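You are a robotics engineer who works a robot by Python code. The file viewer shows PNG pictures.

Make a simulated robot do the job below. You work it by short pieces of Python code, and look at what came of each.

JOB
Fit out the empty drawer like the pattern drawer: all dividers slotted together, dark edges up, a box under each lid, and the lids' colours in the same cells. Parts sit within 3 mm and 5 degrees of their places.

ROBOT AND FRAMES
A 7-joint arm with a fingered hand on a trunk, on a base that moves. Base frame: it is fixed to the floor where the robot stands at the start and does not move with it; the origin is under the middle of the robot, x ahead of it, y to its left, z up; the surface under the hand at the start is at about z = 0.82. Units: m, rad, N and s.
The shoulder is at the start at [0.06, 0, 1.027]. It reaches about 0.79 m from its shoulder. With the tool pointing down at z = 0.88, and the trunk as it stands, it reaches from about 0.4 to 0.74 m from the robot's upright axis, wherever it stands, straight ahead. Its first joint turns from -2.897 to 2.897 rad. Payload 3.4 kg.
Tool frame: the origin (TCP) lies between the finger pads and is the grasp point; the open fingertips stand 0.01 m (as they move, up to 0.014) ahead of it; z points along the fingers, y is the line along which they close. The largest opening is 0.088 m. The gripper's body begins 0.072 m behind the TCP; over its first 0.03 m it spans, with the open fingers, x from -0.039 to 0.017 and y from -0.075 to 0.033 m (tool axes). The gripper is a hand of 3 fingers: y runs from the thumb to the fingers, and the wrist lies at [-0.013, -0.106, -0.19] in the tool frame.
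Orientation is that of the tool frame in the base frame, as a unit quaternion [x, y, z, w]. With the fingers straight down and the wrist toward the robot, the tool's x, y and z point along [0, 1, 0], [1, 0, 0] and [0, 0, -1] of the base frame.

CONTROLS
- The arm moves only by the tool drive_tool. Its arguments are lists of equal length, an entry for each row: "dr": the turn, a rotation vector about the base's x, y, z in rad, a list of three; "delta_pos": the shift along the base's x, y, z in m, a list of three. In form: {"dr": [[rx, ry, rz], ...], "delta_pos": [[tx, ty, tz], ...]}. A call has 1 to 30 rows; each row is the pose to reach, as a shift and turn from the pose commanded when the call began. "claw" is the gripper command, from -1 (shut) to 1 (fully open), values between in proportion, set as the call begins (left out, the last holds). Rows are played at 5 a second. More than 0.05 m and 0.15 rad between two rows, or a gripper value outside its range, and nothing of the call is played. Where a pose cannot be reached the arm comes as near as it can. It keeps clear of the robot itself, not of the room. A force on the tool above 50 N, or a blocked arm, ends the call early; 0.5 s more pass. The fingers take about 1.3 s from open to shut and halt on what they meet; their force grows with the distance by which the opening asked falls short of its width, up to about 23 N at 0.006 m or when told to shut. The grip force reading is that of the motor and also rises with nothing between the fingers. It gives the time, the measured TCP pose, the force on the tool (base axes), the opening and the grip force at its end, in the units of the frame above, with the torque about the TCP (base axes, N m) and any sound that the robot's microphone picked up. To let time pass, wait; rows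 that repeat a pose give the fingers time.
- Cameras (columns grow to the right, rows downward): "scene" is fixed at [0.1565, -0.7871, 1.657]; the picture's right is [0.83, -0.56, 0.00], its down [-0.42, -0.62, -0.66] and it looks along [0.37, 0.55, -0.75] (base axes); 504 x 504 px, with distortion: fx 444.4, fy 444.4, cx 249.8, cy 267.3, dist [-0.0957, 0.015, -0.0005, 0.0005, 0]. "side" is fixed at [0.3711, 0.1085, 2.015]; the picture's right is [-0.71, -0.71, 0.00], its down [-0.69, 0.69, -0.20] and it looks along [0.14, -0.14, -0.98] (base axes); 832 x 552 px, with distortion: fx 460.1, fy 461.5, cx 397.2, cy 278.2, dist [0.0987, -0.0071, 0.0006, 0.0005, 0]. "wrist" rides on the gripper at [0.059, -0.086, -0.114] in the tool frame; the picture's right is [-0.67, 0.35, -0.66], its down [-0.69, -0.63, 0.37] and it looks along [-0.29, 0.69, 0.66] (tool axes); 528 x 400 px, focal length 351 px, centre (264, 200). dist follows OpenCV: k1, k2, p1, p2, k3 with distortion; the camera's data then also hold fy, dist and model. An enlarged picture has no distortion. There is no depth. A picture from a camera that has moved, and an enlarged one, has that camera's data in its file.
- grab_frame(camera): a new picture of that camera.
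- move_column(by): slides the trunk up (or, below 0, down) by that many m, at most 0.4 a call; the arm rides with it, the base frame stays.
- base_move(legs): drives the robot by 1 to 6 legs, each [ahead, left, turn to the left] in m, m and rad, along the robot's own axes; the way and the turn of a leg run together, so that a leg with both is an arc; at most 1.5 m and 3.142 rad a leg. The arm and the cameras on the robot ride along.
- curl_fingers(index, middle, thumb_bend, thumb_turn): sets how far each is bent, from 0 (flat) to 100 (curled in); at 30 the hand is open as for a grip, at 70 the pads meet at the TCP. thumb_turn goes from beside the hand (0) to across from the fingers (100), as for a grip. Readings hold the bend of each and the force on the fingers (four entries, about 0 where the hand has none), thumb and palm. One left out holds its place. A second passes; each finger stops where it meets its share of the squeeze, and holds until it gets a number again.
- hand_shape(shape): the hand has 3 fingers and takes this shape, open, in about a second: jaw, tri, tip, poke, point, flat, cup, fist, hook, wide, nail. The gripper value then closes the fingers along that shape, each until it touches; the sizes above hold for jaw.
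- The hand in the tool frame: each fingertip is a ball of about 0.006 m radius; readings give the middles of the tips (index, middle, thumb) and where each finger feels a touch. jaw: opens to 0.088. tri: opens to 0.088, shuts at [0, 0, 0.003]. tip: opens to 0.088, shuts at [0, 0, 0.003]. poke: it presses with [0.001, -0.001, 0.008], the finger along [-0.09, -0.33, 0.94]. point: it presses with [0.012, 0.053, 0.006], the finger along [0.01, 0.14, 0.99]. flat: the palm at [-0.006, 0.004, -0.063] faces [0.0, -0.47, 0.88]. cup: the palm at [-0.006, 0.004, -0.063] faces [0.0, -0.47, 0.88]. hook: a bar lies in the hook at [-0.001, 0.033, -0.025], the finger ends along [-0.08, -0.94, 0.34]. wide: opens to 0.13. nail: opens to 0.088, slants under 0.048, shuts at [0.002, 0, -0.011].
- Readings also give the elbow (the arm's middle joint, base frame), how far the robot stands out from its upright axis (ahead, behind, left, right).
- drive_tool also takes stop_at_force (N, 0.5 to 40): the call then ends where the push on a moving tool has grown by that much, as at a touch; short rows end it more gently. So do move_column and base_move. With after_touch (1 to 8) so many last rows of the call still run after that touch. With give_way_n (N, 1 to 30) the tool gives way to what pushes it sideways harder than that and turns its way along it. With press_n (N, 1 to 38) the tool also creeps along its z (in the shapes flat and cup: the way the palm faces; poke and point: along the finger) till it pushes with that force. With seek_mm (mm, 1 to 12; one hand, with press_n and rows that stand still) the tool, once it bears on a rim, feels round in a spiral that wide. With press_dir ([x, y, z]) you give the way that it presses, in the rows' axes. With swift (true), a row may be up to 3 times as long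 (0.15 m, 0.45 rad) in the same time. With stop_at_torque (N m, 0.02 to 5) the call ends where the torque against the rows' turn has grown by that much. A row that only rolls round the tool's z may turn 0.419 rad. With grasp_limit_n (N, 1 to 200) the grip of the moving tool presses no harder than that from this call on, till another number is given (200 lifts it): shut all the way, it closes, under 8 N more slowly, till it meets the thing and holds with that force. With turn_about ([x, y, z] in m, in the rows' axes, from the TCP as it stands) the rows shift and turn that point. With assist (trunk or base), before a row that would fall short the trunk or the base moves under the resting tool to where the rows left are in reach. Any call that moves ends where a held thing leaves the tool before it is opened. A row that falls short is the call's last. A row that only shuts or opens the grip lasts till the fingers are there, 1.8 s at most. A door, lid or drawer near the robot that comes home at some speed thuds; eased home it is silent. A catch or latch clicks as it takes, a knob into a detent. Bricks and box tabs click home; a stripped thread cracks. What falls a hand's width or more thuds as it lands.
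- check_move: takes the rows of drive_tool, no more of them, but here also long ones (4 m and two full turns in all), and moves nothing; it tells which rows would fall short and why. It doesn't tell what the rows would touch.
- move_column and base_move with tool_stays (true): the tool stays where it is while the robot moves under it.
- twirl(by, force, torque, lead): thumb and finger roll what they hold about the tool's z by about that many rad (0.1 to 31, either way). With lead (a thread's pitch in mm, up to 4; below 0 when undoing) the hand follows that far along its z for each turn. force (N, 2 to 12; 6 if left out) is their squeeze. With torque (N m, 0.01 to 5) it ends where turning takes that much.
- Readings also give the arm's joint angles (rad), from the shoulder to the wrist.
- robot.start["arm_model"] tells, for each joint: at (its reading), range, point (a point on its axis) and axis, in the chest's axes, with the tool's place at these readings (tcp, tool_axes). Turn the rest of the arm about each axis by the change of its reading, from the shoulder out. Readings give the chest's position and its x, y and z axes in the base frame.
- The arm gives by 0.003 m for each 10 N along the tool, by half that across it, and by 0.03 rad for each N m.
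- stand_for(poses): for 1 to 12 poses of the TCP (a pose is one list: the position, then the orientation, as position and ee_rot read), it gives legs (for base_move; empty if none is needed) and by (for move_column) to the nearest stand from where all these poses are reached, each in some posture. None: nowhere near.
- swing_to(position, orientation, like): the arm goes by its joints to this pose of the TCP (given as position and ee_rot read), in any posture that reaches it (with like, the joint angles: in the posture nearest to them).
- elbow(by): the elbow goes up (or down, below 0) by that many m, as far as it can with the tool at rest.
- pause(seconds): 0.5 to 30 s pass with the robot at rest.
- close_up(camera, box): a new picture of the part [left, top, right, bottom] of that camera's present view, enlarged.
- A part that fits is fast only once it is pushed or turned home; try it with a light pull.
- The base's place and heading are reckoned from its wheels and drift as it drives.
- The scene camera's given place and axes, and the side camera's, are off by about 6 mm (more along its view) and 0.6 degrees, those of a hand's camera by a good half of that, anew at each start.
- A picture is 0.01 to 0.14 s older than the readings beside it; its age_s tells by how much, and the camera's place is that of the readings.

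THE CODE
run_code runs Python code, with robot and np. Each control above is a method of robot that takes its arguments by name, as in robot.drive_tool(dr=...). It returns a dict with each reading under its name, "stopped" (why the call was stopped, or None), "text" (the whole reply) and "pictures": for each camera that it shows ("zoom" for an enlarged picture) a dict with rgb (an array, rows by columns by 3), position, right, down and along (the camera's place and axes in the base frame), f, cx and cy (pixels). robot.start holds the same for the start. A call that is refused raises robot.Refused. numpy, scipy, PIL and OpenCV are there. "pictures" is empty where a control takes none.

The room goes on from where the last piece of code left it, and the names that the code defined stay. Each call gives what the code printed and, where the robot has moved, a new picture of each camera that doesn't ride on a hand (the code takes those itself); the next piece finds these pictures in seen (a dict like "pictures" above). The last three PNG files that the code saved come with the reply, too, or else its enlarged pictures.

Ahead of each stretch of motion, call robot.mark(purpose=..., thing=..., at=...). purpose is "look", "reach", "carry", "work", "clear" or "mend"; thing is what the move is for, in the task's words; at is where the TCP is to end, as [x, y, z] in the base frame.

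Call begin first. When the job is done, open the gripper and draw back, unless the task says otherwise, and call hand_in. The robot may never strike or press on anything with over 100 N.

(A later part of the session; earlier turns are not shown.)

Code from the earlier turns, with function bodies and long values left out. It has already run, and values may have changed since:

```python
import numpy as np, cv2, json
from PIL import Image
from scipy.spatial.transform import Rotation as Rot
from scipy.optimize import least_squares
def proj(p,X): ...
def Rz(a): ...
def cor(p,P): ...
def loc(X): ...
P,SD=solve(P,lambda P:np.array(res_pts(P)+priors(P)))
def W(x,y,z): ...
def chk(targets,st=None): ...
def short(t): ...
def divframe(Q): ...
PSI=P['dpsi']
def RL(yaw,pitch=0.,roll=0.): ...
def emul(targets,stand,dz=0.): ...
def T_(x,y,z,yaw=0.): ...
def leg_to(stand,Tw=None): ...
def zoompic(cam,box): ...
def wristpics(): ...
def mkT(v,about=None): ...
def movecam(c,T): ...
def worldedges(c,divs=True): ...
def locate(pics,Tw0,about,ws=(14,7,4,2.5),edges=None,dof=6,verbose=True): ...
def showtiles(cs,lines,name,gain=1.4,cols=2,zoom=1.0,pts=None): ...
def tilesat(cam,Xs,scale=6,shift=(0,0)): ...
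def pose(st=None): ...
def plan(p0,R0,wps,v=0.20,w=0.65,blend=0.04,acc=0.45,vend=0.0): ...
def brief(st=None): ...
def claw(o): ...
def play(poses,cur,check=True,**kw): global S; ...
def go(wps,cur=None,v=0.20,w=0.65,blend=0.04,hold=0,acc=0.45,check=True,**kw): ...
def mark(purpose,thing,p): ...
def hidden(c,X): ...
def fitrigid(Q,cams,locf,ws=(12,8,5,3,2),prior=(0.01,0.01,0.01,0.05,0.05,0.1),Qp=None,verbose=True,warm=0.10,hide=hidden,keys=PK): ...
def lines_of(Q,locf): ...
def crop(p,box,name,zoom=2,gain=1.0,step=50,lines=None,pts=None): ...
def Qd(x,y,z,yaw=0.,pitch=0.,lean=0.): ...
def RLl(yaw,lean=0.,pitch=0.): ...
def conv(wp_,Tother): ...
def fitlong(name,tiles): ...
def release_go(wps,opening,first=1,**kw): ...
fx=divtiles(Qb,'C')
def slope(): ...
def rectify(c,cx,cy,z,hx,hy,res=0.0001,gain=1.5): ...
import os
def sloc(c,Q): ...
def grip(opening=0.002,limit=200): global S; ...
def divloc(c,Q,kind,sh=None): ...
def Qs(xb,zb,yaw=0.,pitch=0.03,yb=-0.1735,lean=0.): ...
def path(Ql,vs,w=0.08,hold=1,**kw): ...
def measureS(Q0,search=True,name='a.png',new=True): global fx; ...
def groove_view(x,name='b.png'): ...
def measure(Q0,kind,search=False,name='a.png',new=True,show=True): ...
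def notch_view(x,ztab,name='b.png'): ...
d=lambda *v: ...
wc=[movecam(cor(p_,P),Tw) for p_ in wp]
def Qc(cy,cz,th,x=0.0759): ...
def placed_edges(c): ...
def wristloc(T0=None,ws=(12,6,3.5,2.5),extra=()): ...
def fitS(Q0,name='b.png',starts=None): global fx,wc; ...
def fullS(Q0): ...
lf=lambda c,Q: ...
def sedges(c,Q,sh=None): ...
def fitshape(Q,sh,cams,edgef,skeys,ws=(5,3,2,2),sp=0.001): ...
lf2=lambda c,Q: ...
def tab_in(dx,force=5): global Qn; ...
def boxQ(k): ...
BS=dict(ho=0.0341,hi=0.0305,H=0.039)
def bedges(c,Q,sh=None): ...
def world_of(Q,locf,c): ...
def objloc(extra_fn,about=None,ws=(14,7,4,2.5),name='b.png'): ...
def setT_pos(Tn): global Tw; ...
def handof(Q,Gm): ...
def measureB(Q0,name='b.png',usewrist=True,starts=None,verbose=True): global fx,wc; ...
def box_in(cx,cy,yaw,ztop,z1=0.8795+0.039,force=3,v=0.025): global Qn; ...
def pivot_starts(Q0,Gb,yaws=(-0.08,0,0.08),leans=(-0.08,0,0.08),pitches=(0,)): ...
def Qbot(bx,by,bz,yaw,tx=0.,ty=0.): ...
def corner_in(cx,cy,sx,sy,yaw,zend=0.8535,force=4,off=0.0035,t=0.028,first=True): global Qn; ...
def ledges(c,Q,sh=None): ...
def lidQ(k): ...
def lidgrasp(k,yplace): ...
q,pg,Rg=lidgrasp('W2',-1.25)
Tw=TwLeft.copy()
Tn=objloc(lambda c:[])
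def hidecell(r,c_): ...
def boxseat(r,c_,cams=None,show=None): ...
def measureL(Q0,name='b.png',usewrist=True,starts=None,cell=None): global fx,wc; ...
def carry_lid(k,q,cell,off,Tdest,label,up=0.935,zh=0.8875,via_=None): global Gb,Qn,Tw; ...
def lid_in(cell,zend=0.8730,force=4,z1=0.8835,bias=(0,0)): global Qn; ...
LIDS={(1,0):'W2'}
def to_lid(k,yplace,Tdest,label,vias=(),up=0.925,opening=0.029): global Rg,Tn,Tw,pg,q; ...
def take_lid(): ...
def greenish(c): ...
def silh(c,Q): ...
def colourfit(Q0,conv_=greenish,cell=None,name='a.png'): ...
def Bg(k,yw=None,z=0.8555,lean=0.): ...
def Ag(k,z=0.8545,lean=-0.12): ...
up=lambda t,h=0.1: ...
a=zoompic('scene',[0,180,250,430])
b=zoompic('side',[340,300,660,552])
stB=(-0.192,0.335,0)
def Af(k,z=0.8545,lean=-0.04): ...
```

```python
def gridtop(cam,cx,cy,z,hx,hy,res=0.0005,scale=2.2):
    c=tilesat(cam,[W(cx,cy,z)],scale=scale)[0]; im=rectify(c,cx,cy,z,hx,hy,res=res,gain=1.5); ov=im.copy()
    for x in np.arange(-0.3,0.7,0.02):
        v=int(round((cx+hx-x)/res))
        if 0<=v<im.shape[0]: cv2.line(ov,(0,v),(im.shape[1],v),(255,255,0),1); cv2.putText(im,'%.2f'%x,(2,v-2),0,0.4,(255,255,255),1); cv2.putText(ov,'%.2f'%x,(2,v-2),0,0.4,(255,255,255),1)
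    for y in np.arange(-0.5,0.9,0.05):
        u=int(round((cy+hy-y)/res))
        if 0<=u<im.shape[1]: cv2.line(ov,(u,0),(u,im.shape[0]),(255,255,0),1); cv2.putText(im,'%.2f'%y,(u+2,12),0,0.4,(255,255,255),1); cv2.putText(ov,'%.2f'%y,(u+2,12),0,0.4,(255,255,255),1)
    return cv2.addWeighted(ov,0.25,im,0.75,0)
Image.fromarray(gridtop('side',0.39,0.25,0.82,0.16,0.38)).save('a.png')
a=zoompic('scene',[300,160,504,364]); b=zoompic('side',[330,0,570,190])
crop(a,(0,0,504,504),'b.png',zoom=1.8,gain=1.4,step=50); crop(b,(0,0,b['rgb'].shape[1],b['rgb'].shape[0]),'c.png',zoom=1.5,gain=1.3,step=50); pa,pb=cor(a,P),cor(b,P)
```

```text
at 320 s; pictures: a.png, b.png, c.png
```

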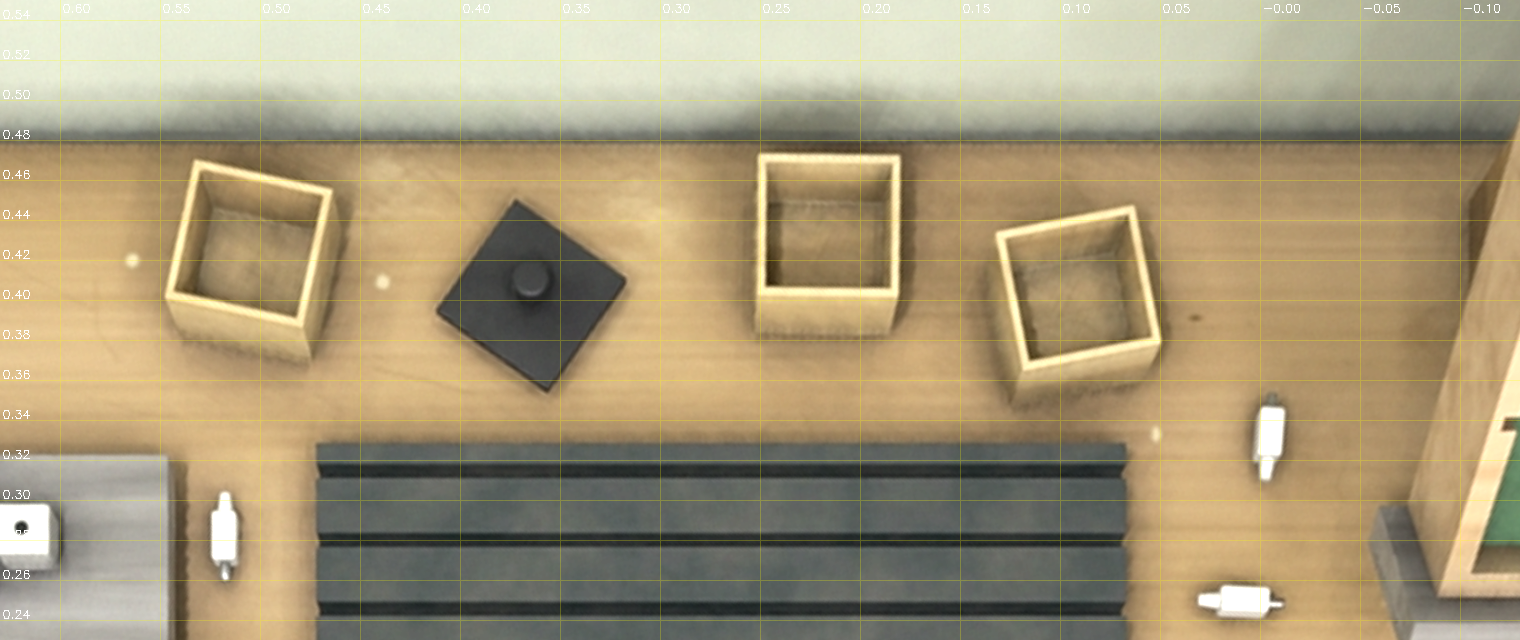

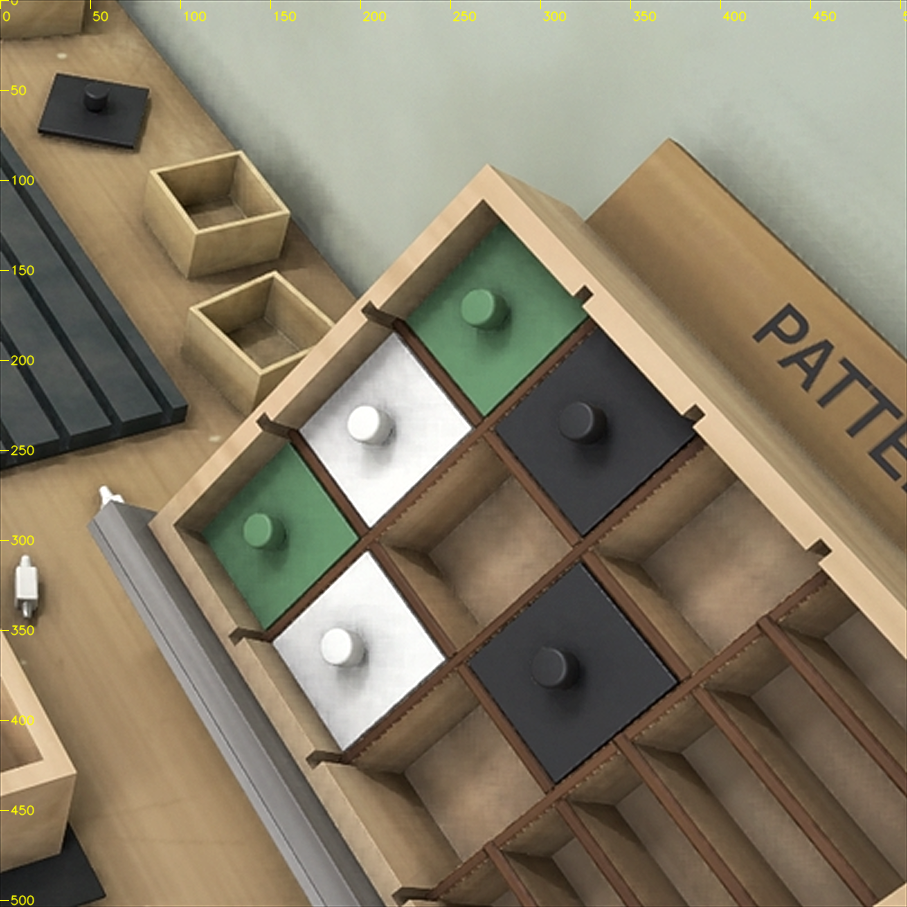

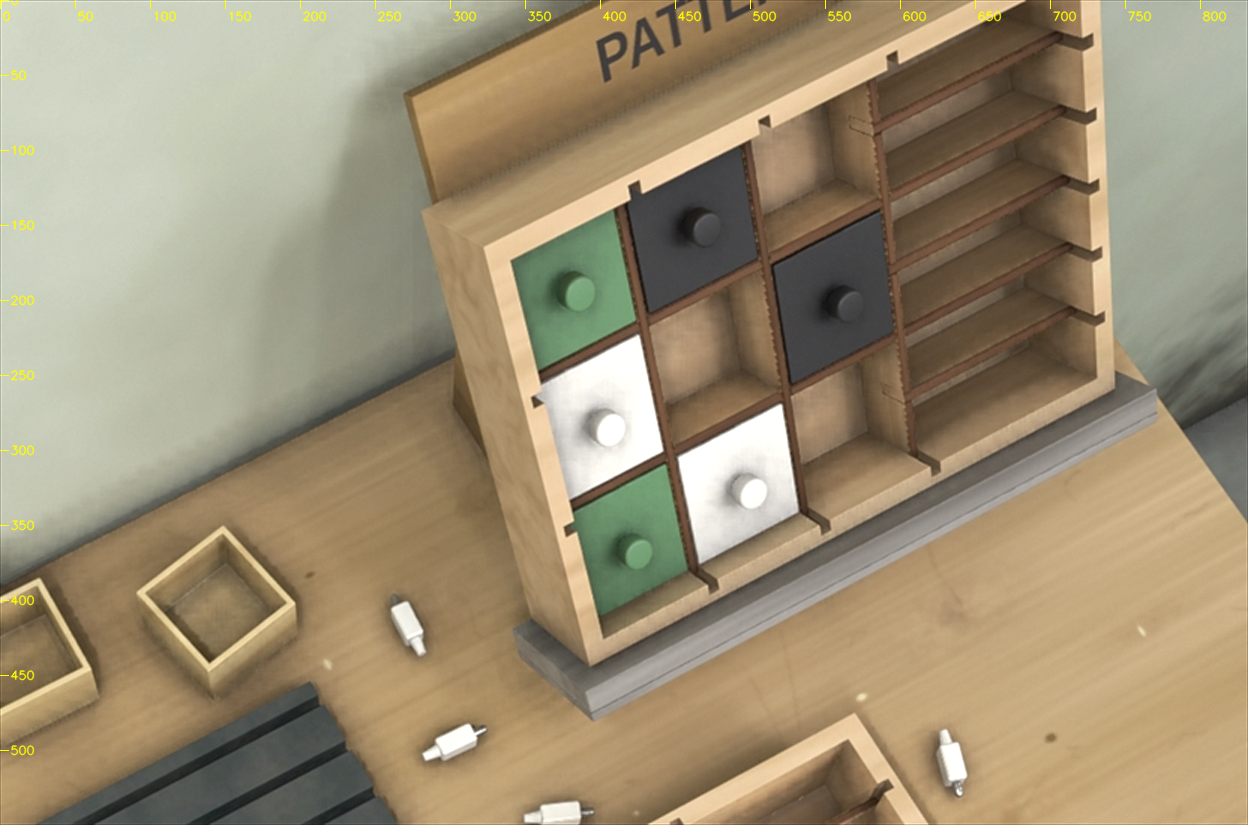

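```python
r2=lambda z,ln=-0.12:(W(0.044,0.134,z),RLl(0,ln))
for st in ((-0.195,0.345,0),(-0.195,0.36,0),(-0.21,0.35,0)):
    print(st)
    for nm,ts in (('F2A',[T_(0.2,0.3,0.96,-0.8),up(Ag('F2'),0.1),Ag('F2'),up(Ag('F2'),0.1),r2(0.955),r2(0.8865)]),
              ('F2A-0.2',[T_(0.2,0.3,0.96,-0.8),up(Ag('F2'),0.1),r2(0.955,-0.2),r2(0.8865,-0.2)]),
              ('F3B',[T_(0.2,0.3,0.96,-0.8),up(Bg('F3')),Bg('F3'),Bg('F3',z=0.85),up(Bg('F3')),T_(0.0,-0.018,0.95,-np.pi/2),T_(0.0,-0.018,0.8865,-np.pi/2)]),
              ('B1',[T_(0.063,0.296,0.93,-1.9),T_(0.063,0.296,0.8412,-1.9),T_(0.063,0.296,0.93,-1.9),T_(0,-0.018,0.93,-2.0),T_(0,-0.018,0.888,-2.0)])):
        print('  ',nm,short(chk(emul(ts,st,0.08))))
```

```text
(-0.195, 0.345, 0)
   F2A ok
   F2A-0.2 ok
   F3B ok
   B1 ok
(-0.195, 0.36, 0)
   F2A ok
   F2A-0.2 ok
   F3B ok
   B1 ok
(-0.21, 0.35, 0)
   F2A ok
   F2A-0.2 ok
   F3B ok
   B1 ok
at 320 s; pictures: scene, side
```

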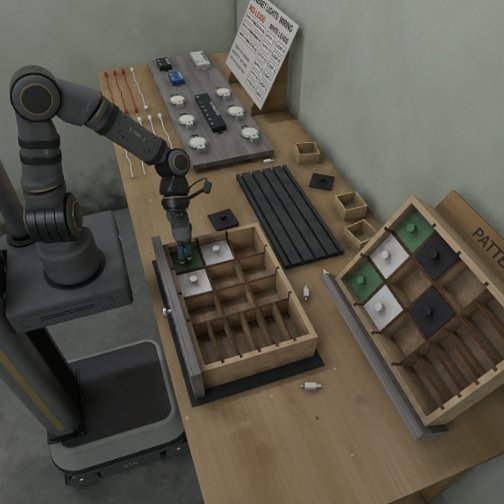

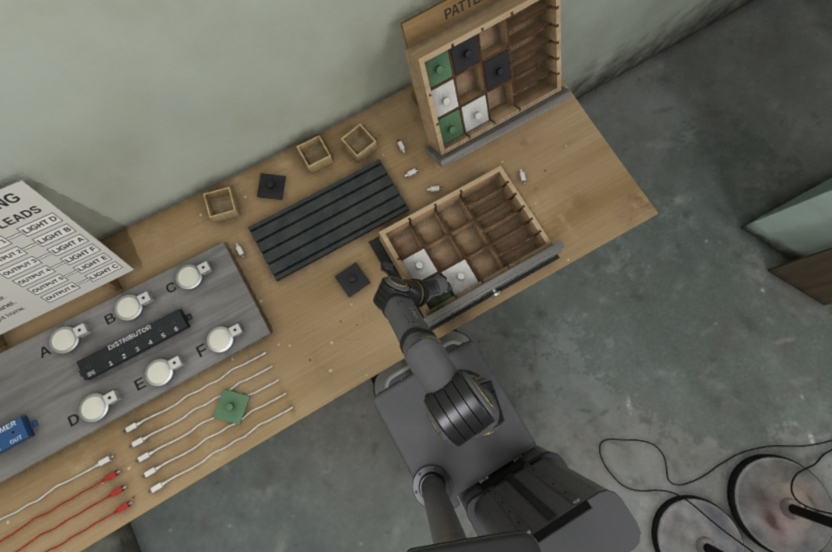

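```python
stB=(-0.203,0.35,0); L=leg_to(stB,Tw); print(L)
p,R=pose(); l=loc(p)
mark('clear','green lid',p+[0,0,0.1])
release_go([(p+[0,0,0.02],R)],0.028,first=2,v=0.1)
S=robot.move_column(by=0.08); brief()
mark('reach','box',Ag('F2')[0])
S=robot.base_move(legs=[[0.025,L[1],0],[L[0]-0.025,0,0]]); brief(); print(S['robot x, y, heading'])
```

```text
[0.13104227675031874, 0.14010456781402997, -0.005629246016516876]
t 323.2 tcp [-0.0717  0.1353  0.909 ] rpy [-0.027  -0.036  -1.7742] F [-0.1, -0.7, -0.6] M [-0.02, -0.02, -0.03] open 0.0299 grip 0.1 q [-1.408, -0.002, -1.283, 2.346, -0.693, 1.175, 2.299] trunk [-0.501, 0.089] | stop: None []
t 324.7 tcp [-0.0725  0.1358  0.9892] rpy [-0.0304 -0.0388 -1.7741] F [0.6, -0.4, 0.1] M [0.02, -0.02, 0.0] open 0.0299 grip 0.0 q [-1.417, 0.005, -1.292, 2.351, -0.689, 1.168, 2.299] trunk [-0.581, 0.009] | stop: None []
t 327.8 tcp [-0.046   0.2721  0.9889] rpy [-0.029  -0.0364 -1.7742] F [0.5, 0.2, -0.7] M [0.0, -0.03, 0.0] open 0.0299 grip 0.0 q [-1.417, 0.0, -1.292, 2.347, -0.691, 1.173, 2.299] trunk [-0.581, 0.009] | stop: stopped in leg 2: the robot was blocked (the scanner: something stands in the base's way); the commanded pose is now the measured one ["stopped in leg 2: the robot was blocked (the scanner: something stands in the base's way); the commanded pose is now the measured one"]
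[0.2133, 0.1782, -0.262]
at 328 s; pictures: scene, side
```

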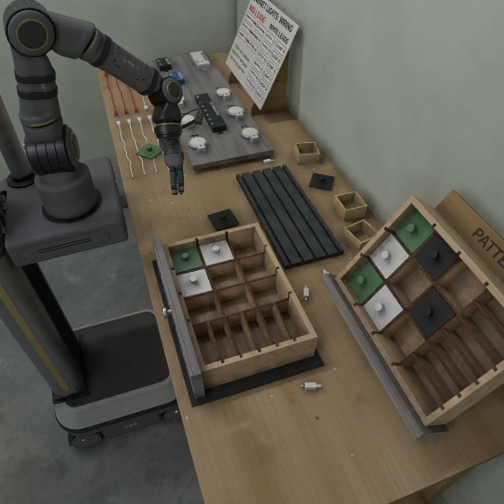

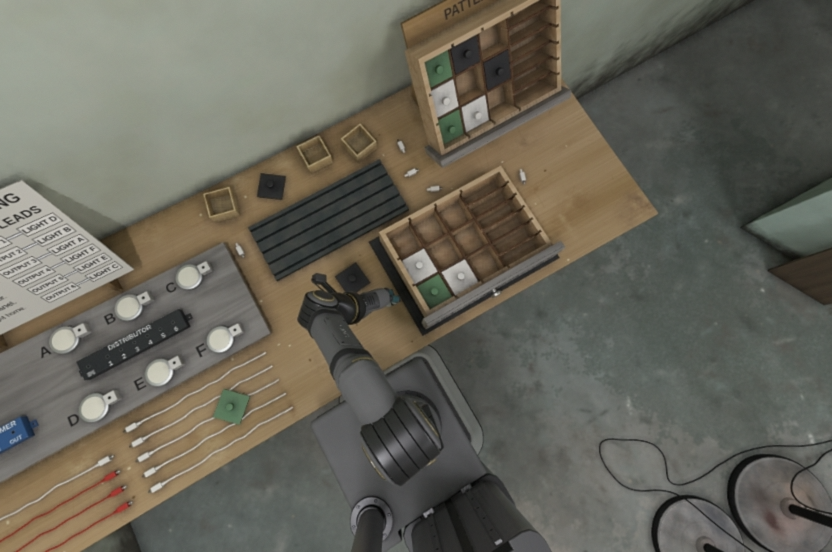

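```python
print(S['text'])
a=zoompic('scene',[20,270,220,470]); b=zoompic('side',[270,310,530,482]); w_=robot.grab_frame(camera='wrist')['pictures']['wrist']
crop(a,(0,0,504,504),'a.png',zoom=1.8,gain=2.0,step=50); crop(b,(0,0,b['rgb'].shape[1],b['rgb'].shape[0]),'b.png',zoom=1.5,gain=1.6,step=50); pa,pb=cor(a,P),cor(b,P)
Image.fromarray(np.clip(cv2.resize(w_['rgb'],None,fx=2,fy=2)*1.6,0,255).astype(np.uint8)).save('c.png')
print(loc(pa['position']),loc(pb['position']))
```

```text
time_s: 327.8
position: [0.5015, 0.0219, 0.9883]
ee_rot: [0.972, -0.234, -0.014, 0.014]
contact_force: [0.5, 0.2, -0.7]
wrist_torque: [0.0, -0.03, 0.0]
opening: 0.0299
grasp_force: 0.0
shape: jaw
bend: [58.0, 57.0, 56.0, 100.0]
finger forces: [0.2, 0.1, 0.0, 0.1, 0.0, 0.0]
fingertips: [[0.0041, 0.0194, 0.0029], [-0.0086, 0.0206, 0.0034], [0.0002, -0.0208, 0.0023]]
joint angles: [-1.417, 0.0, -1.292, 2.347, -0.691, 1.173, 2.299]
elbow: [0.3032, 0.1605, 1.3691]
trunk travel left (down, up): [-0.581, 0.009]
robot x, y, heading: [0.2133, 0.1782, -0.262]
stands out: [0.424, 0.261, 0.273, 0.281]
chest position: [0.2104, 0.1793, 1.1074]
chest axes: [[0.9651, -0.2618, 0.0005], [0.2618, 0.9651, -0.0006], [-0.0003, 0.0007, 1.0]]
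stops so far: 1
stopped in leg 2: the robot was blocked (the scanner: something stands in the base's way); the commanded pose is now the measured one
[-0.1693 -0.6029  1.6587] [-0.2009  0.3177  2.018 ]
at 328 s; pictures: a.png, b.png, c.png
```

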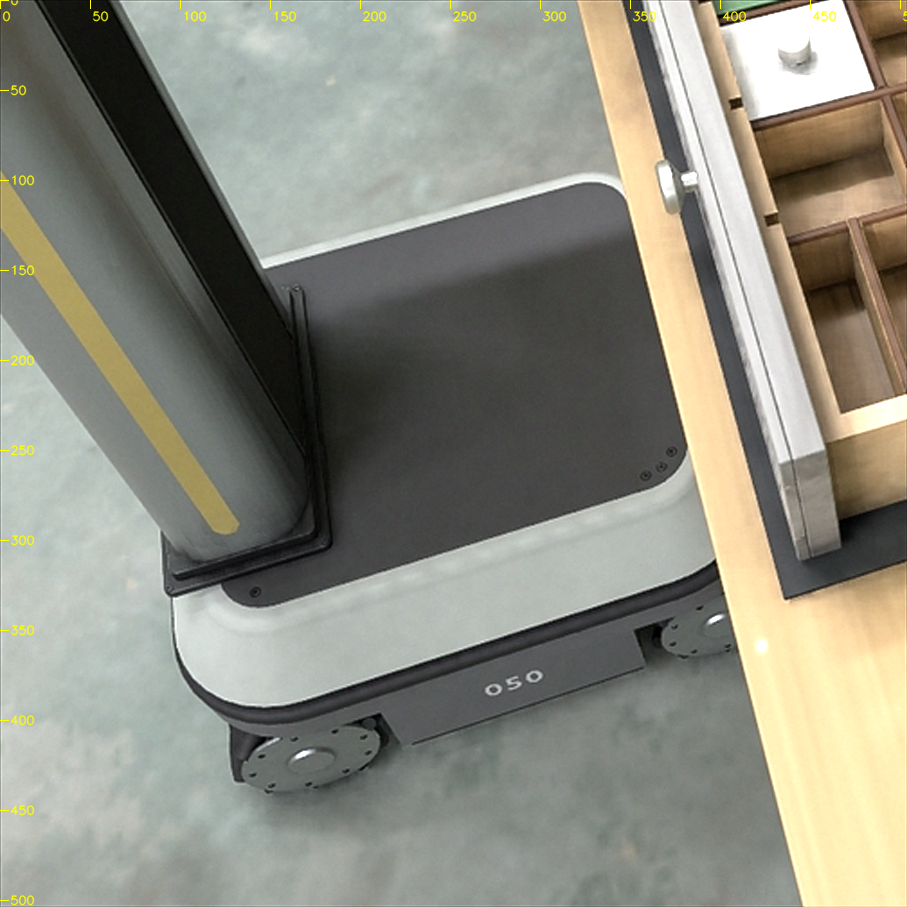

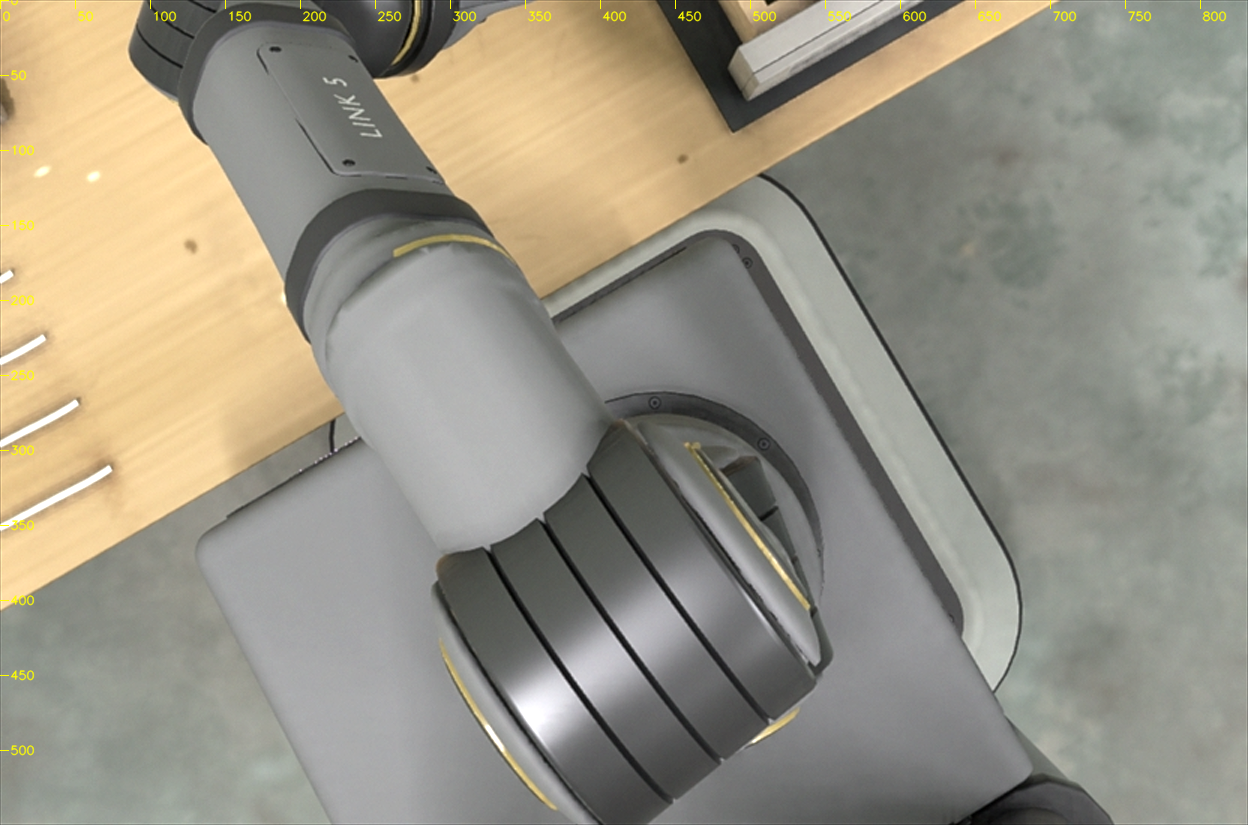

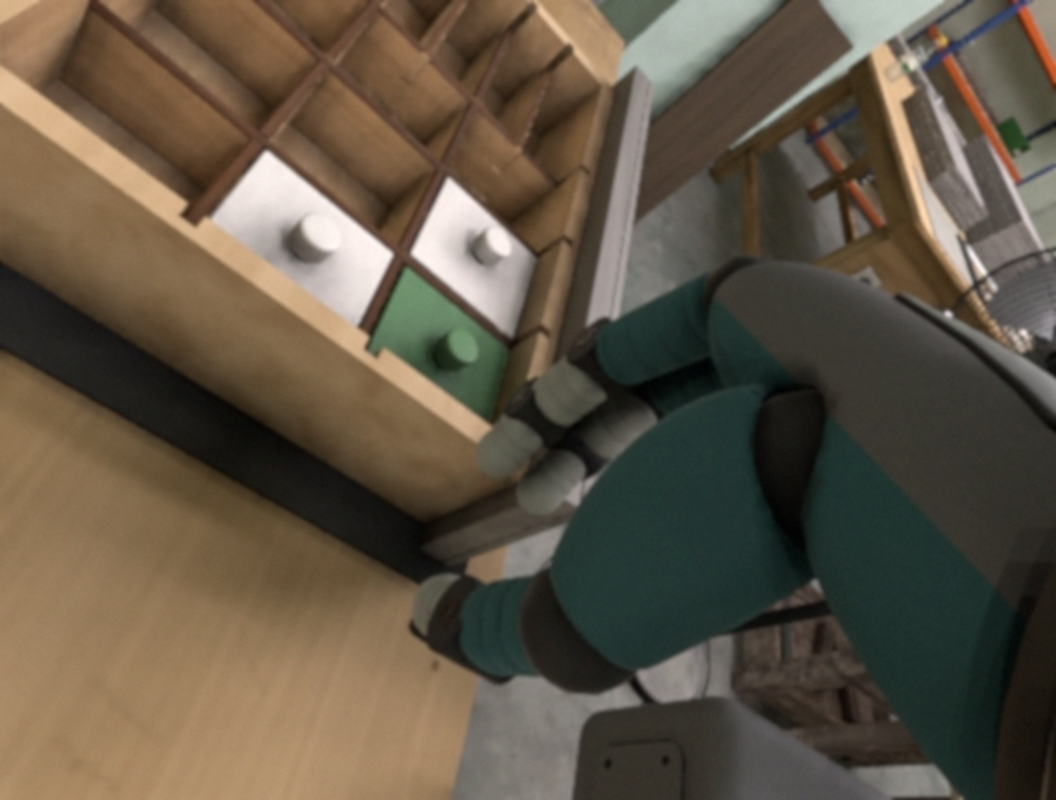

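```python
T,_,E_=wristloc(ws=(30,16,8,4,2.5)); Tw=T.copy(); T,_,_=wristloc(); Tw=T.copy(); brief()
c0=Tw[:3,:3]@np.array(S['chest position'])+Tw[:3,3]; ax=Tw[:3,:3]@np.array(S['chest axes'][0]); print('j1',loc(c0+0.0606*ax).round(4),'heading',np.arctan2(ax[1],ax[0])-PSI)
wp=wristpics(); showtiles([movecam(cor(p_,P),Tw) for p_ in wp],[e[:2] for e in E_],'b.png',gain=1.6,zoom=1.1)
def rep(t): 
    Ti=np.linalg.inv(Tw); return (Ti[:3,:3]@t[0]+Ti[:3,3],Ti[:3,:3]@t[1])
def Ag(k,z=0.8535,lean=-0.12,pitch=0.):
    q=boxQ(k); return (W(q['x'],q['y'],z)-0.0323*RL(q['yaw'])[:,1],RLl(q['yaw'],lean,pitch))
def trial(t,dy=0,dz=0):
    sh=W(0,-dy,-dz)-W(0,0,0); ts=[T_(0.2,0.33,0.97,-0.5),up(t,0.09),t]
    return short(chk([rep((a+sh,b)) for a,b in ts]))[:2]=='ok'
for dy,dz in ((0,0),(0,-0.08),(-0.11,0),(-0.11,-0.08)):
    print('dy',dy,'dz',dz)
    for k,pit in (('F1',0),('F1',0.15),('F2',0),('F2',-0.15),('F3',0),('F3',-0.2),('F3',-0.35),('B2',0)):
        res=None
        for ln in (-0.1,-0.15,-0.2,-0.25,-0.3,-0.35,-0.4,-0.5,-0.6):
            t=Ag(k,lean=ln,pitch=pit) if k[0]=='F' else (W(0.398,0.364,0.8412),RLl(0.03-dy*1.4,ln))
            if trial(t,dy,dz): res=ln; break
        print('   ',k,pit,res,end=';')
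    print()
```

```text
locate n 323 med 0.37 inl 0.81 d mm/mrad [-1.6   0.7   0.54  0.7  -9.   -3.93]
locate n 321 med 0.36 inl 0.81 d mm/mrad [-0.   -0.02 -0.03 -0.01  0.08 -0.01]
t 327.8 tcp [-0.0477  0.2723  0.9894] rpy [-0.0213 -0.0318 -1.7784] F [0.5, 0.2, -0.7] M [0.0, -0.03, 0.0] open 0.0299 grip 0.0 q [-1.417, 0.0, -1.292, 2.347, -0.691, 1.173, 2.299] trunk [-0.581, 0.009] | stop: stopped in leg 2: the robot was blocked (the scanner: something stands in the base's way); the commanded pose is now the measured one ["stopped in leg 2: the robot was blocked (the scanner: something stands in the base's way); the commanded pose is now the measured one"]
j1 [-0.3092  0.3479  1.1087] heading -0.0003529908026638773
dy 0 dz 0
    F1 0 -0.25;    F1 0.15 -0.15;    F2 0 -0.2;    F2 -0.15 -0.2;    F3 0 None;    F3 -0.2 -0.35;    F3 -0.35 -0.2;    B2 0 -0.2;
dy 0 dz -0.08
    F1 0 -0.25;    F1 0.15 -0.15;    F2 0 -0.2;    F2 -0.15 -0.2;    F3 0 -0.5;    F3 -0.2 -0.3;    F3 -0.35 -0.2;    B2 0 -0.2;
dy -0.11 dz 0
    F1 0 None;    F1 0.15 None;    F2 0 -0.1;    F2 -0.15 -0.1;    F3 0 -0.15;    F3 -0.2 -0.1;    F3 -0.35 -0.1;    B2 0 -0.3;
dy -0.11 dz -0.08
    F1 0 None;    F1 0.15 -0.5;    F2 0 -0.15;    F2 -0.15 -0.15;    F3 0 -0.15;    F3 -0.2 -0.1;    F3 -0.35 -0.1;    B2 0 -0.25;
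at 328 s; pictures: scene, side, b.png
```

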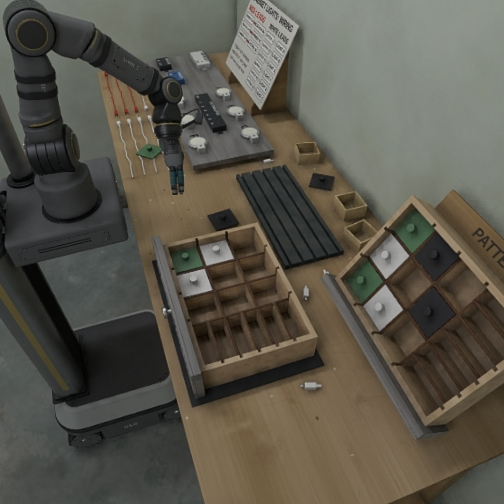

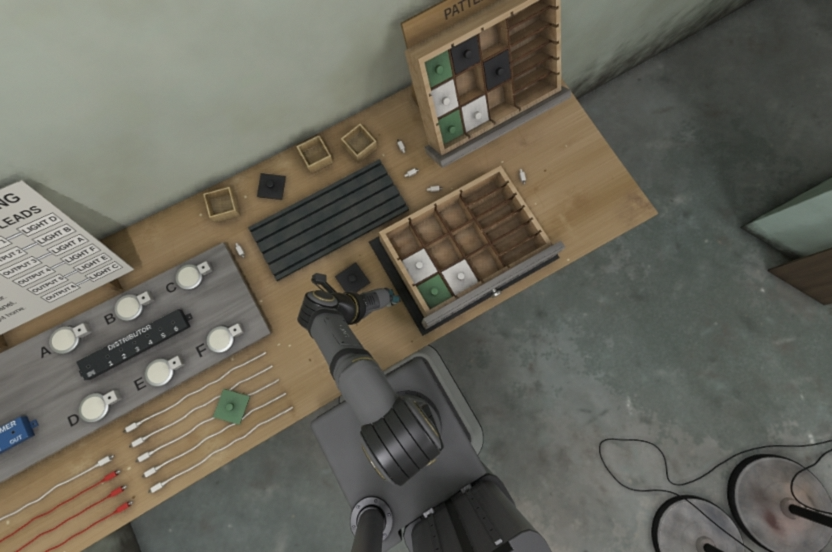

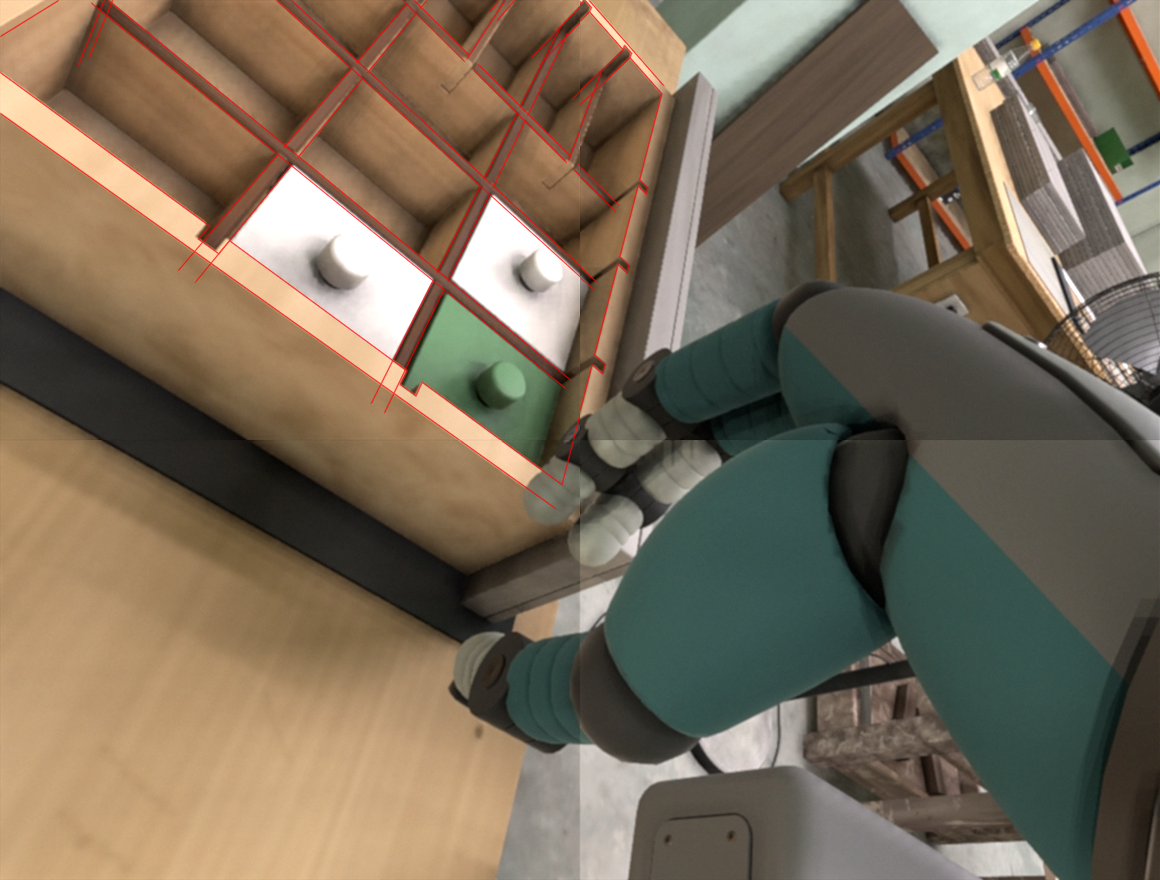

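```python
TwDrawer=Tw.copy(); TwFar=Tw.copy()
def to_farbox(k,lean,pitch,pre=(),opening=0.018,z=0.8535,release=False):
    global q,pg,Rg,Tn,Tw
    q=boxQ(k); pg,Rg=Ag(k,z=z,lean=lean,pitch=pitch); pg=pg+0.0015*RL(q['yaw'])[:,0]
    tgt=conv((pg+[0,0,0.028],Rg),TwFar); mark('reach','box',tgt[0]-[0,0,0.028])
    wps=list(pre)+[(tgt[0]+W(-0.05,0,0.05)-W(0,0,0),tgt[1]),tgt]; p,R=pose()
    ps=[(p,R)]*(2 if release else 0)+plan(p,R,wps,blend=[0.018]*len(pre)+[0.045])
    play(ps+[ps[-1]],(p,R),claw=claw(opening))
    Tw=TwFar.copy(); Tn=objloc(lambda c:[e for e in world_of(q,bedges,c) if min(e[0][2],e[1][2])<0.85])
to_farbox('F1',-0.22,0.15)
```

```text
t 331.9 tcp [0.3781 0.5085 0.8812] rpy [ 0.1485 -0.2197 -0.2158] F [1.6, -0.1, -0.7] M [-0.03, 0.03, 0.0] open 0.0198 grip 0.1 q [-0.323, 1.339, -0.141, 0.663, -0.517, 0.365, 1.011] trunk [-0.581, 0.009] | stop: None []
locate n 64 med 0.52 inl 0.83 d mm/mrad [-5.96  6.18  8.35 35.78 23.65 10.46]
at 332 s; pictures: scene, side, b.png
```

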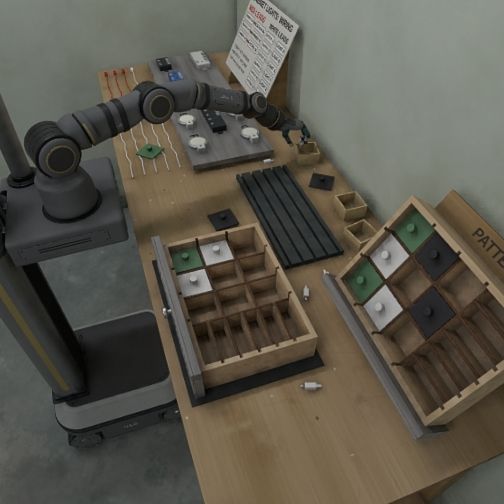

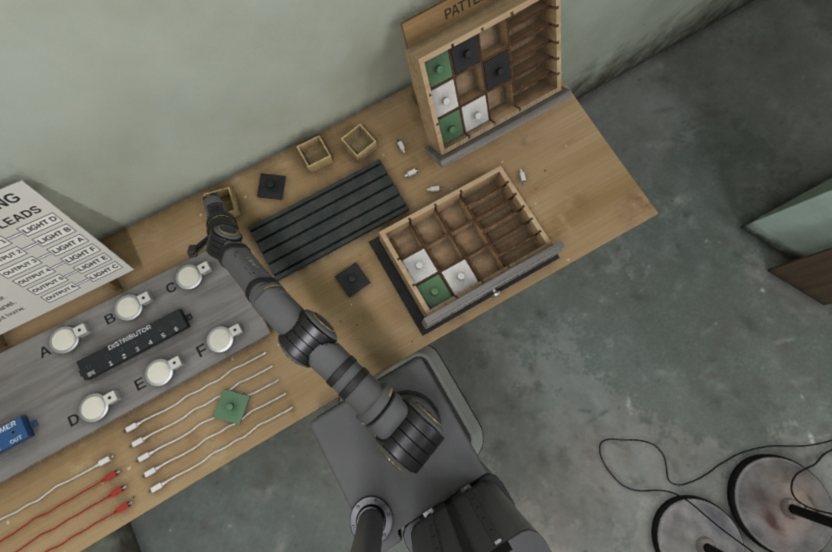

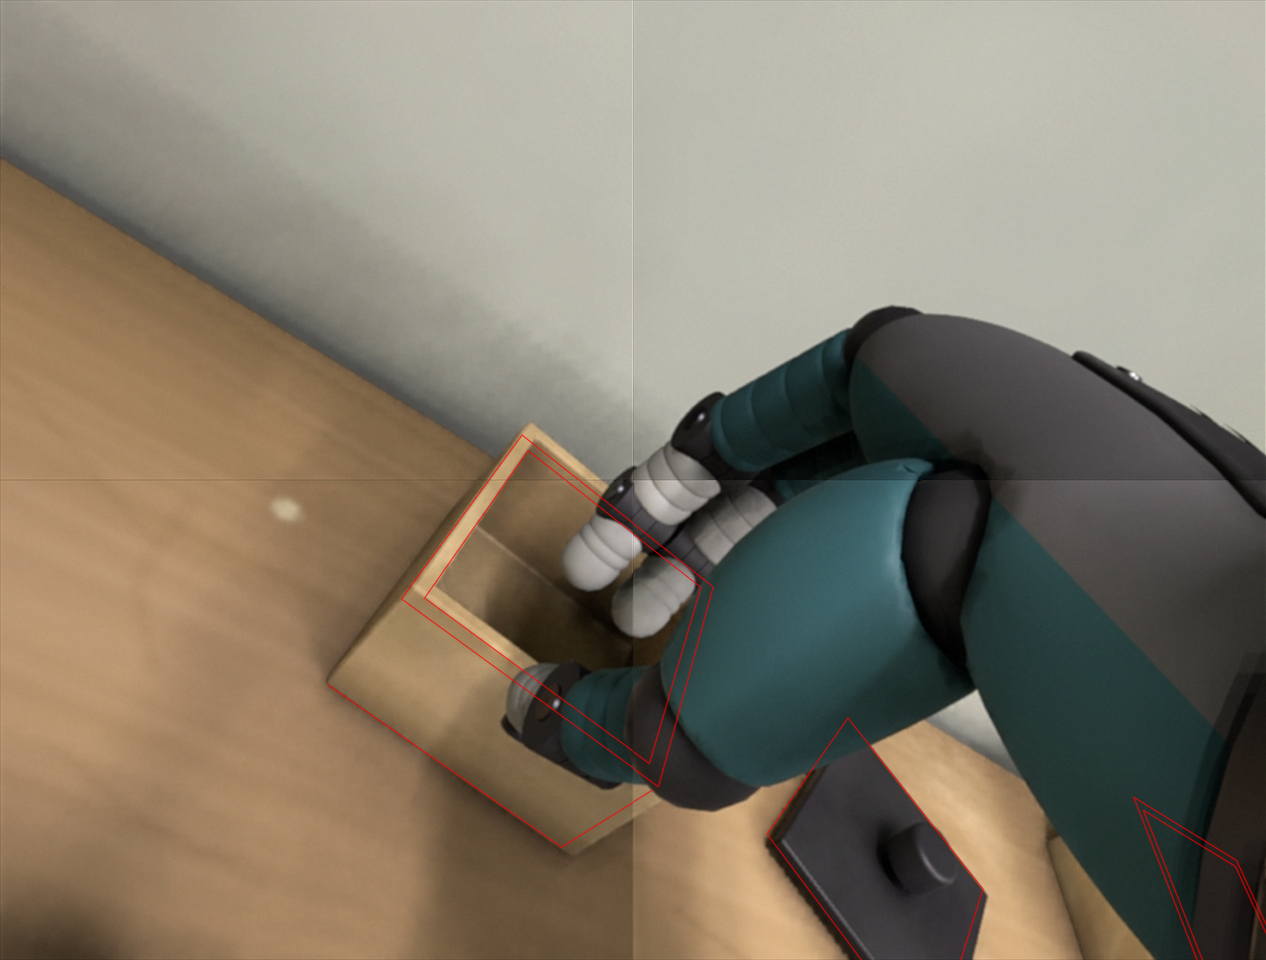

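```python
wp=wristpics()
showtiles([movecam(cor(p_,P),Tw) for p_ in wp],[e[:2] for e in world_of(q,bedges,movecam(cor(wp[0],P),Tw))],'b.png',gain=1.6,zoom=1.2)
```

```text
at 332 s; pictures: b.png
```

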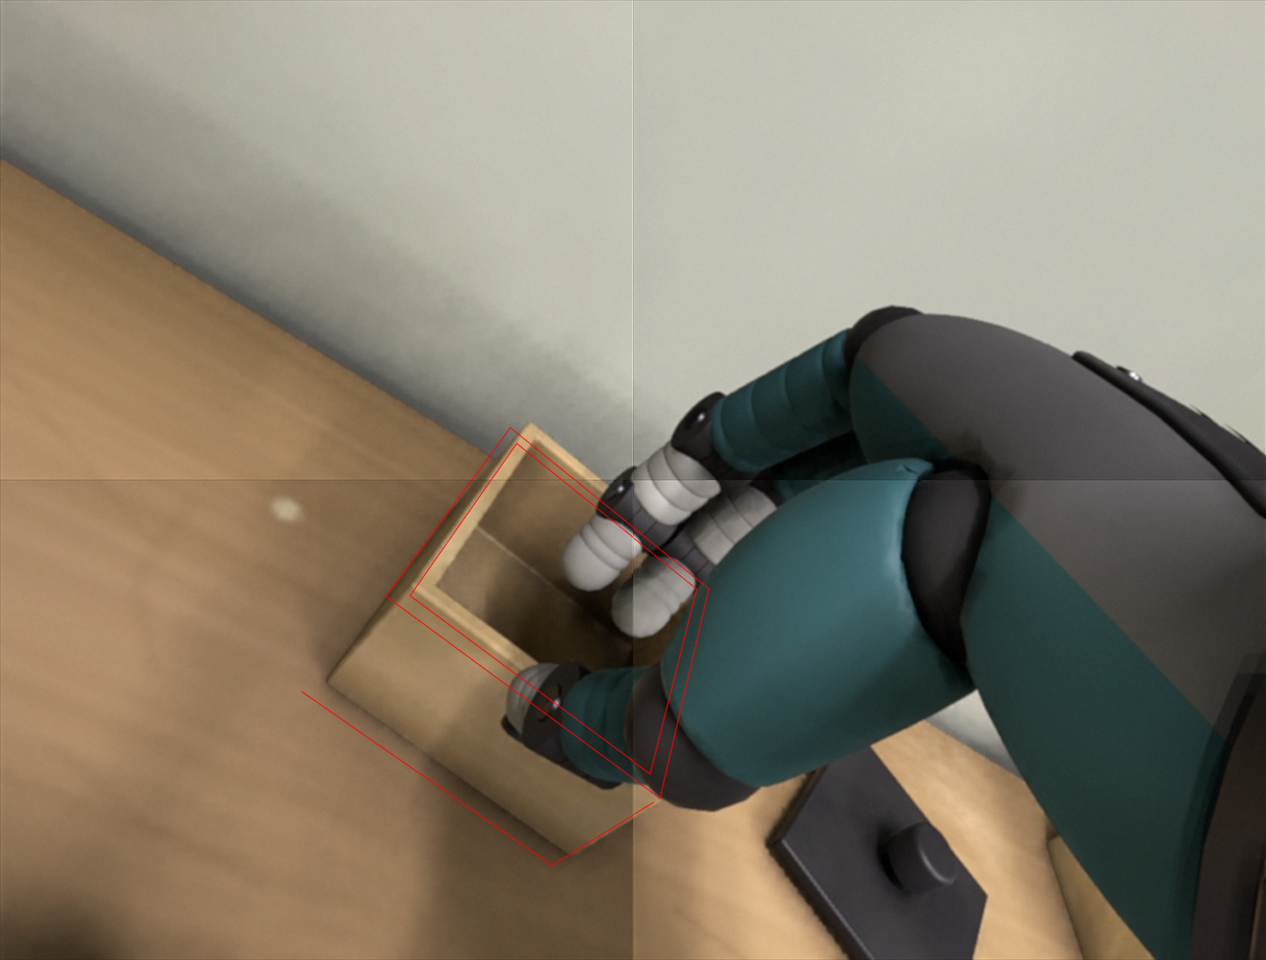

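```python
cs=[cor(p_,P) for p_ in wp]
def pix2(u,v):
    i=int(u>=633)+2*int(v>=480); return i,np.array([(u-633*(i%2))/1.2,(v-480*(i//2))/1.2])
o,Rb=divframe(q); ho=BS['ho']
pts=[((ho,ho,0),(531,423)),((-ho,ho,0),(413,590)),((-ho,ho,-0.039),(328,681)),((-ho,-ho,-0.039),(568,853))]
ab=pose()[0]
def res(v):
    T=mkT(v,ab)@Tw; r=[]
    for X,uv in pts:
        i,u=pix2(*uv); r+=list(proj(movecam(cs[i],T),o+Rb@np.array(X))-u)
    return np.r_[r,v[:3]/0.01,v[3:]/0.004]
s=least_squares(res,np.zeros(6),x_scale=0.001); print((s.x*1000).round(2),s.fun.round(1))
T1=mkT(s.x,ab)@Tw
c=movecam(cs[0],T1)
E=[e for e in worldedges(c,divs=False)]+[e for e in world_of(q,bedges,c) if min(e[0][2],e[1][2])<0.85]
E=[e for e in E if min((np.array(e[:2])-c['position'])@c['R'][2])>0.04]
Tn=locate(wp,T1,ab,ws=(4,3,2.5),edges=E)
print('shift at TCP local',(loc(Tn[:3,:3]@np.array(S['position'])+Tn[:3,3])-loc(ab))*1000, Rot.from_matrix(Tn[:3,:3]@Tw[:3,:3].T).as_rotvec()*1000)
showtiles([movecam(c_,Tn) for c_ in cs],[e[:2] for e in E],'b.png',gain=1.6,zoom=1.2)
```

```text
[-2.49  5.05 -0.74 -1.84  7.28  1.94] [-1.3  1.3  0.2 -1.2 -0.6  0.2  1.5  0.1 -0.2  0.5 -0.1 -0.5  1.8  0.5]
locate n 84 med 0.33 inl 0.83 d mm/mrad [ 1.36 -1.21 -2.51 -6.15 -4.54 -6.72]
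shift at TCP local [-2.0625  3.4333 -3.2884] [-7.9747  2.7564 -4.8021]
at 332 s; pictures: b.png
```

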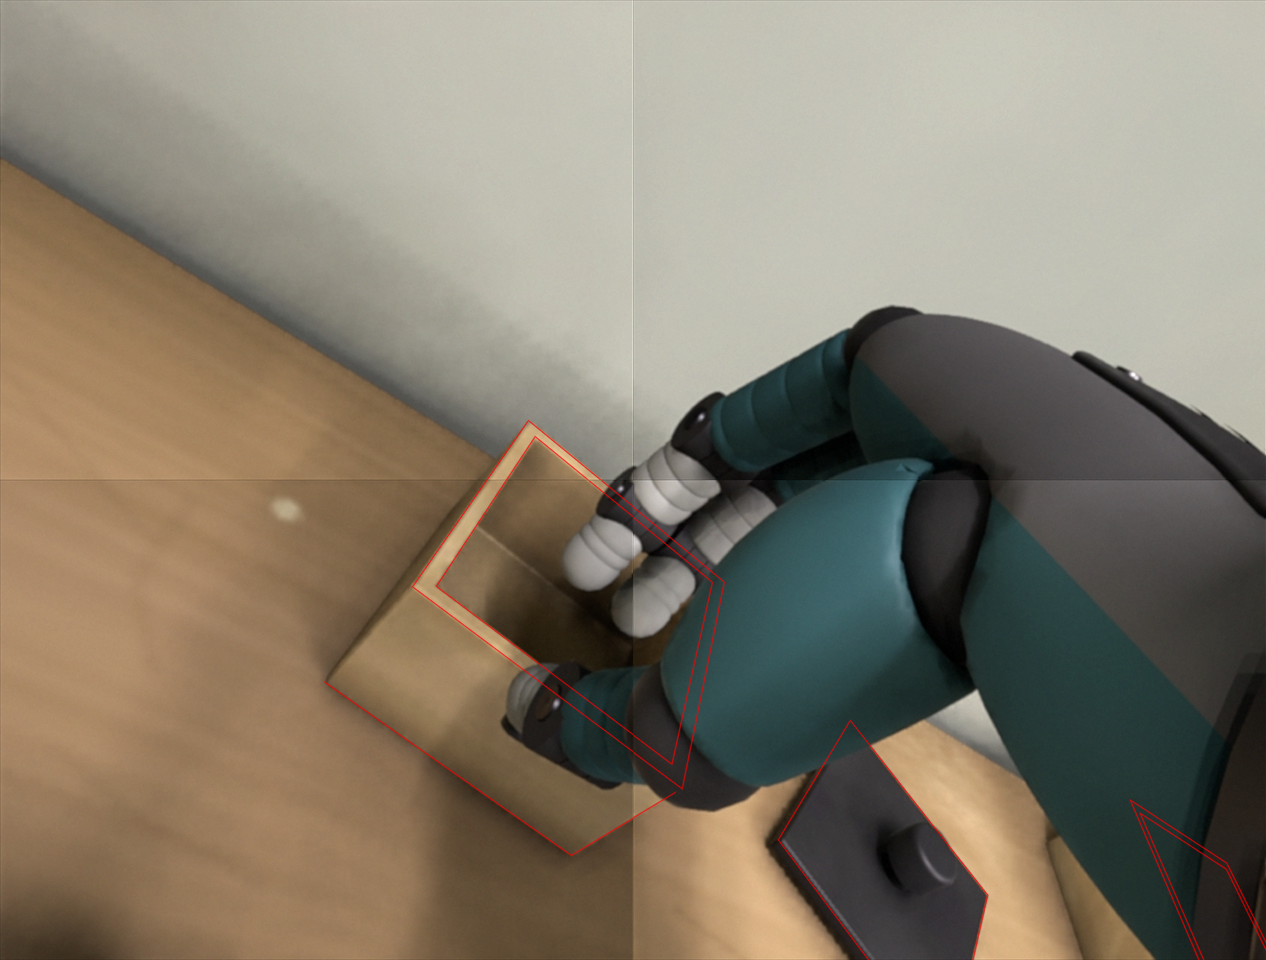

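```python
TwF1=Tn.copy()
setT_pos(Tn); print(loc(pose()[0]),loc(pg))
go([(pg,Rg)],v=0.08,acc=0.3,stop_at_force=None) if False else go([(pg,Rg)],v=0.08,acc=0.3)
grip(0.0001,limit=200); print(S['touch'])
```

```text
[0.376  0.5119 0.8779] [0.3767 0.5083 0.8535]
t 333.9 tcp [0.3758 0.5091 0.8533] rpy [ 0.15   -0.2207 -0.2143] F [-0.4, -0.4, -0.6] M [-0.04, 0.01, -0.01] open 0.0198 grip 0.1 q [-0.319, 1.4, -0.161, 0.627, -0.517, 0.337, 1.031] trunk [-0.581, 0.009] | stop: None []
t 335.7 tcp [0.375  0.5083 0.8548] rpy [ 0.1465 -0.2187 -0.2138] F [0.4, -0.4, 0.1] M [0.02, 0.02, 0.0] open 0.0005 grip 23.4 q [-0.319, 1.4, -0.159, 0.628, -0.517, 0.337, 1.03] trunk [-0.581, 0.009] | stop: None ['mean force: [-0.06, -0.1, 0.26]', 'touch: [[0.0044, 0.0028, 0.003], [-0.007, 0.0018, 0.002], [0.0007, -0.0023, 0.0021]]']
[12.8, 7.6, 0.0, 0.1, 20.1, 0.0] [[0.0046, 0.0055, 0.0036], [-0.0068, 0.0058, 0.0029], [0.0013, -0.0055, 0.0016]] [70.0, 70.0, 69.0, 100.0]
[[0.0044, 0.0028, 0.003], [-0.007, 0.0018, 0.002], [0.0007, -0.0023, 0.0021]]
at 336 s; pictures: scene, side
```

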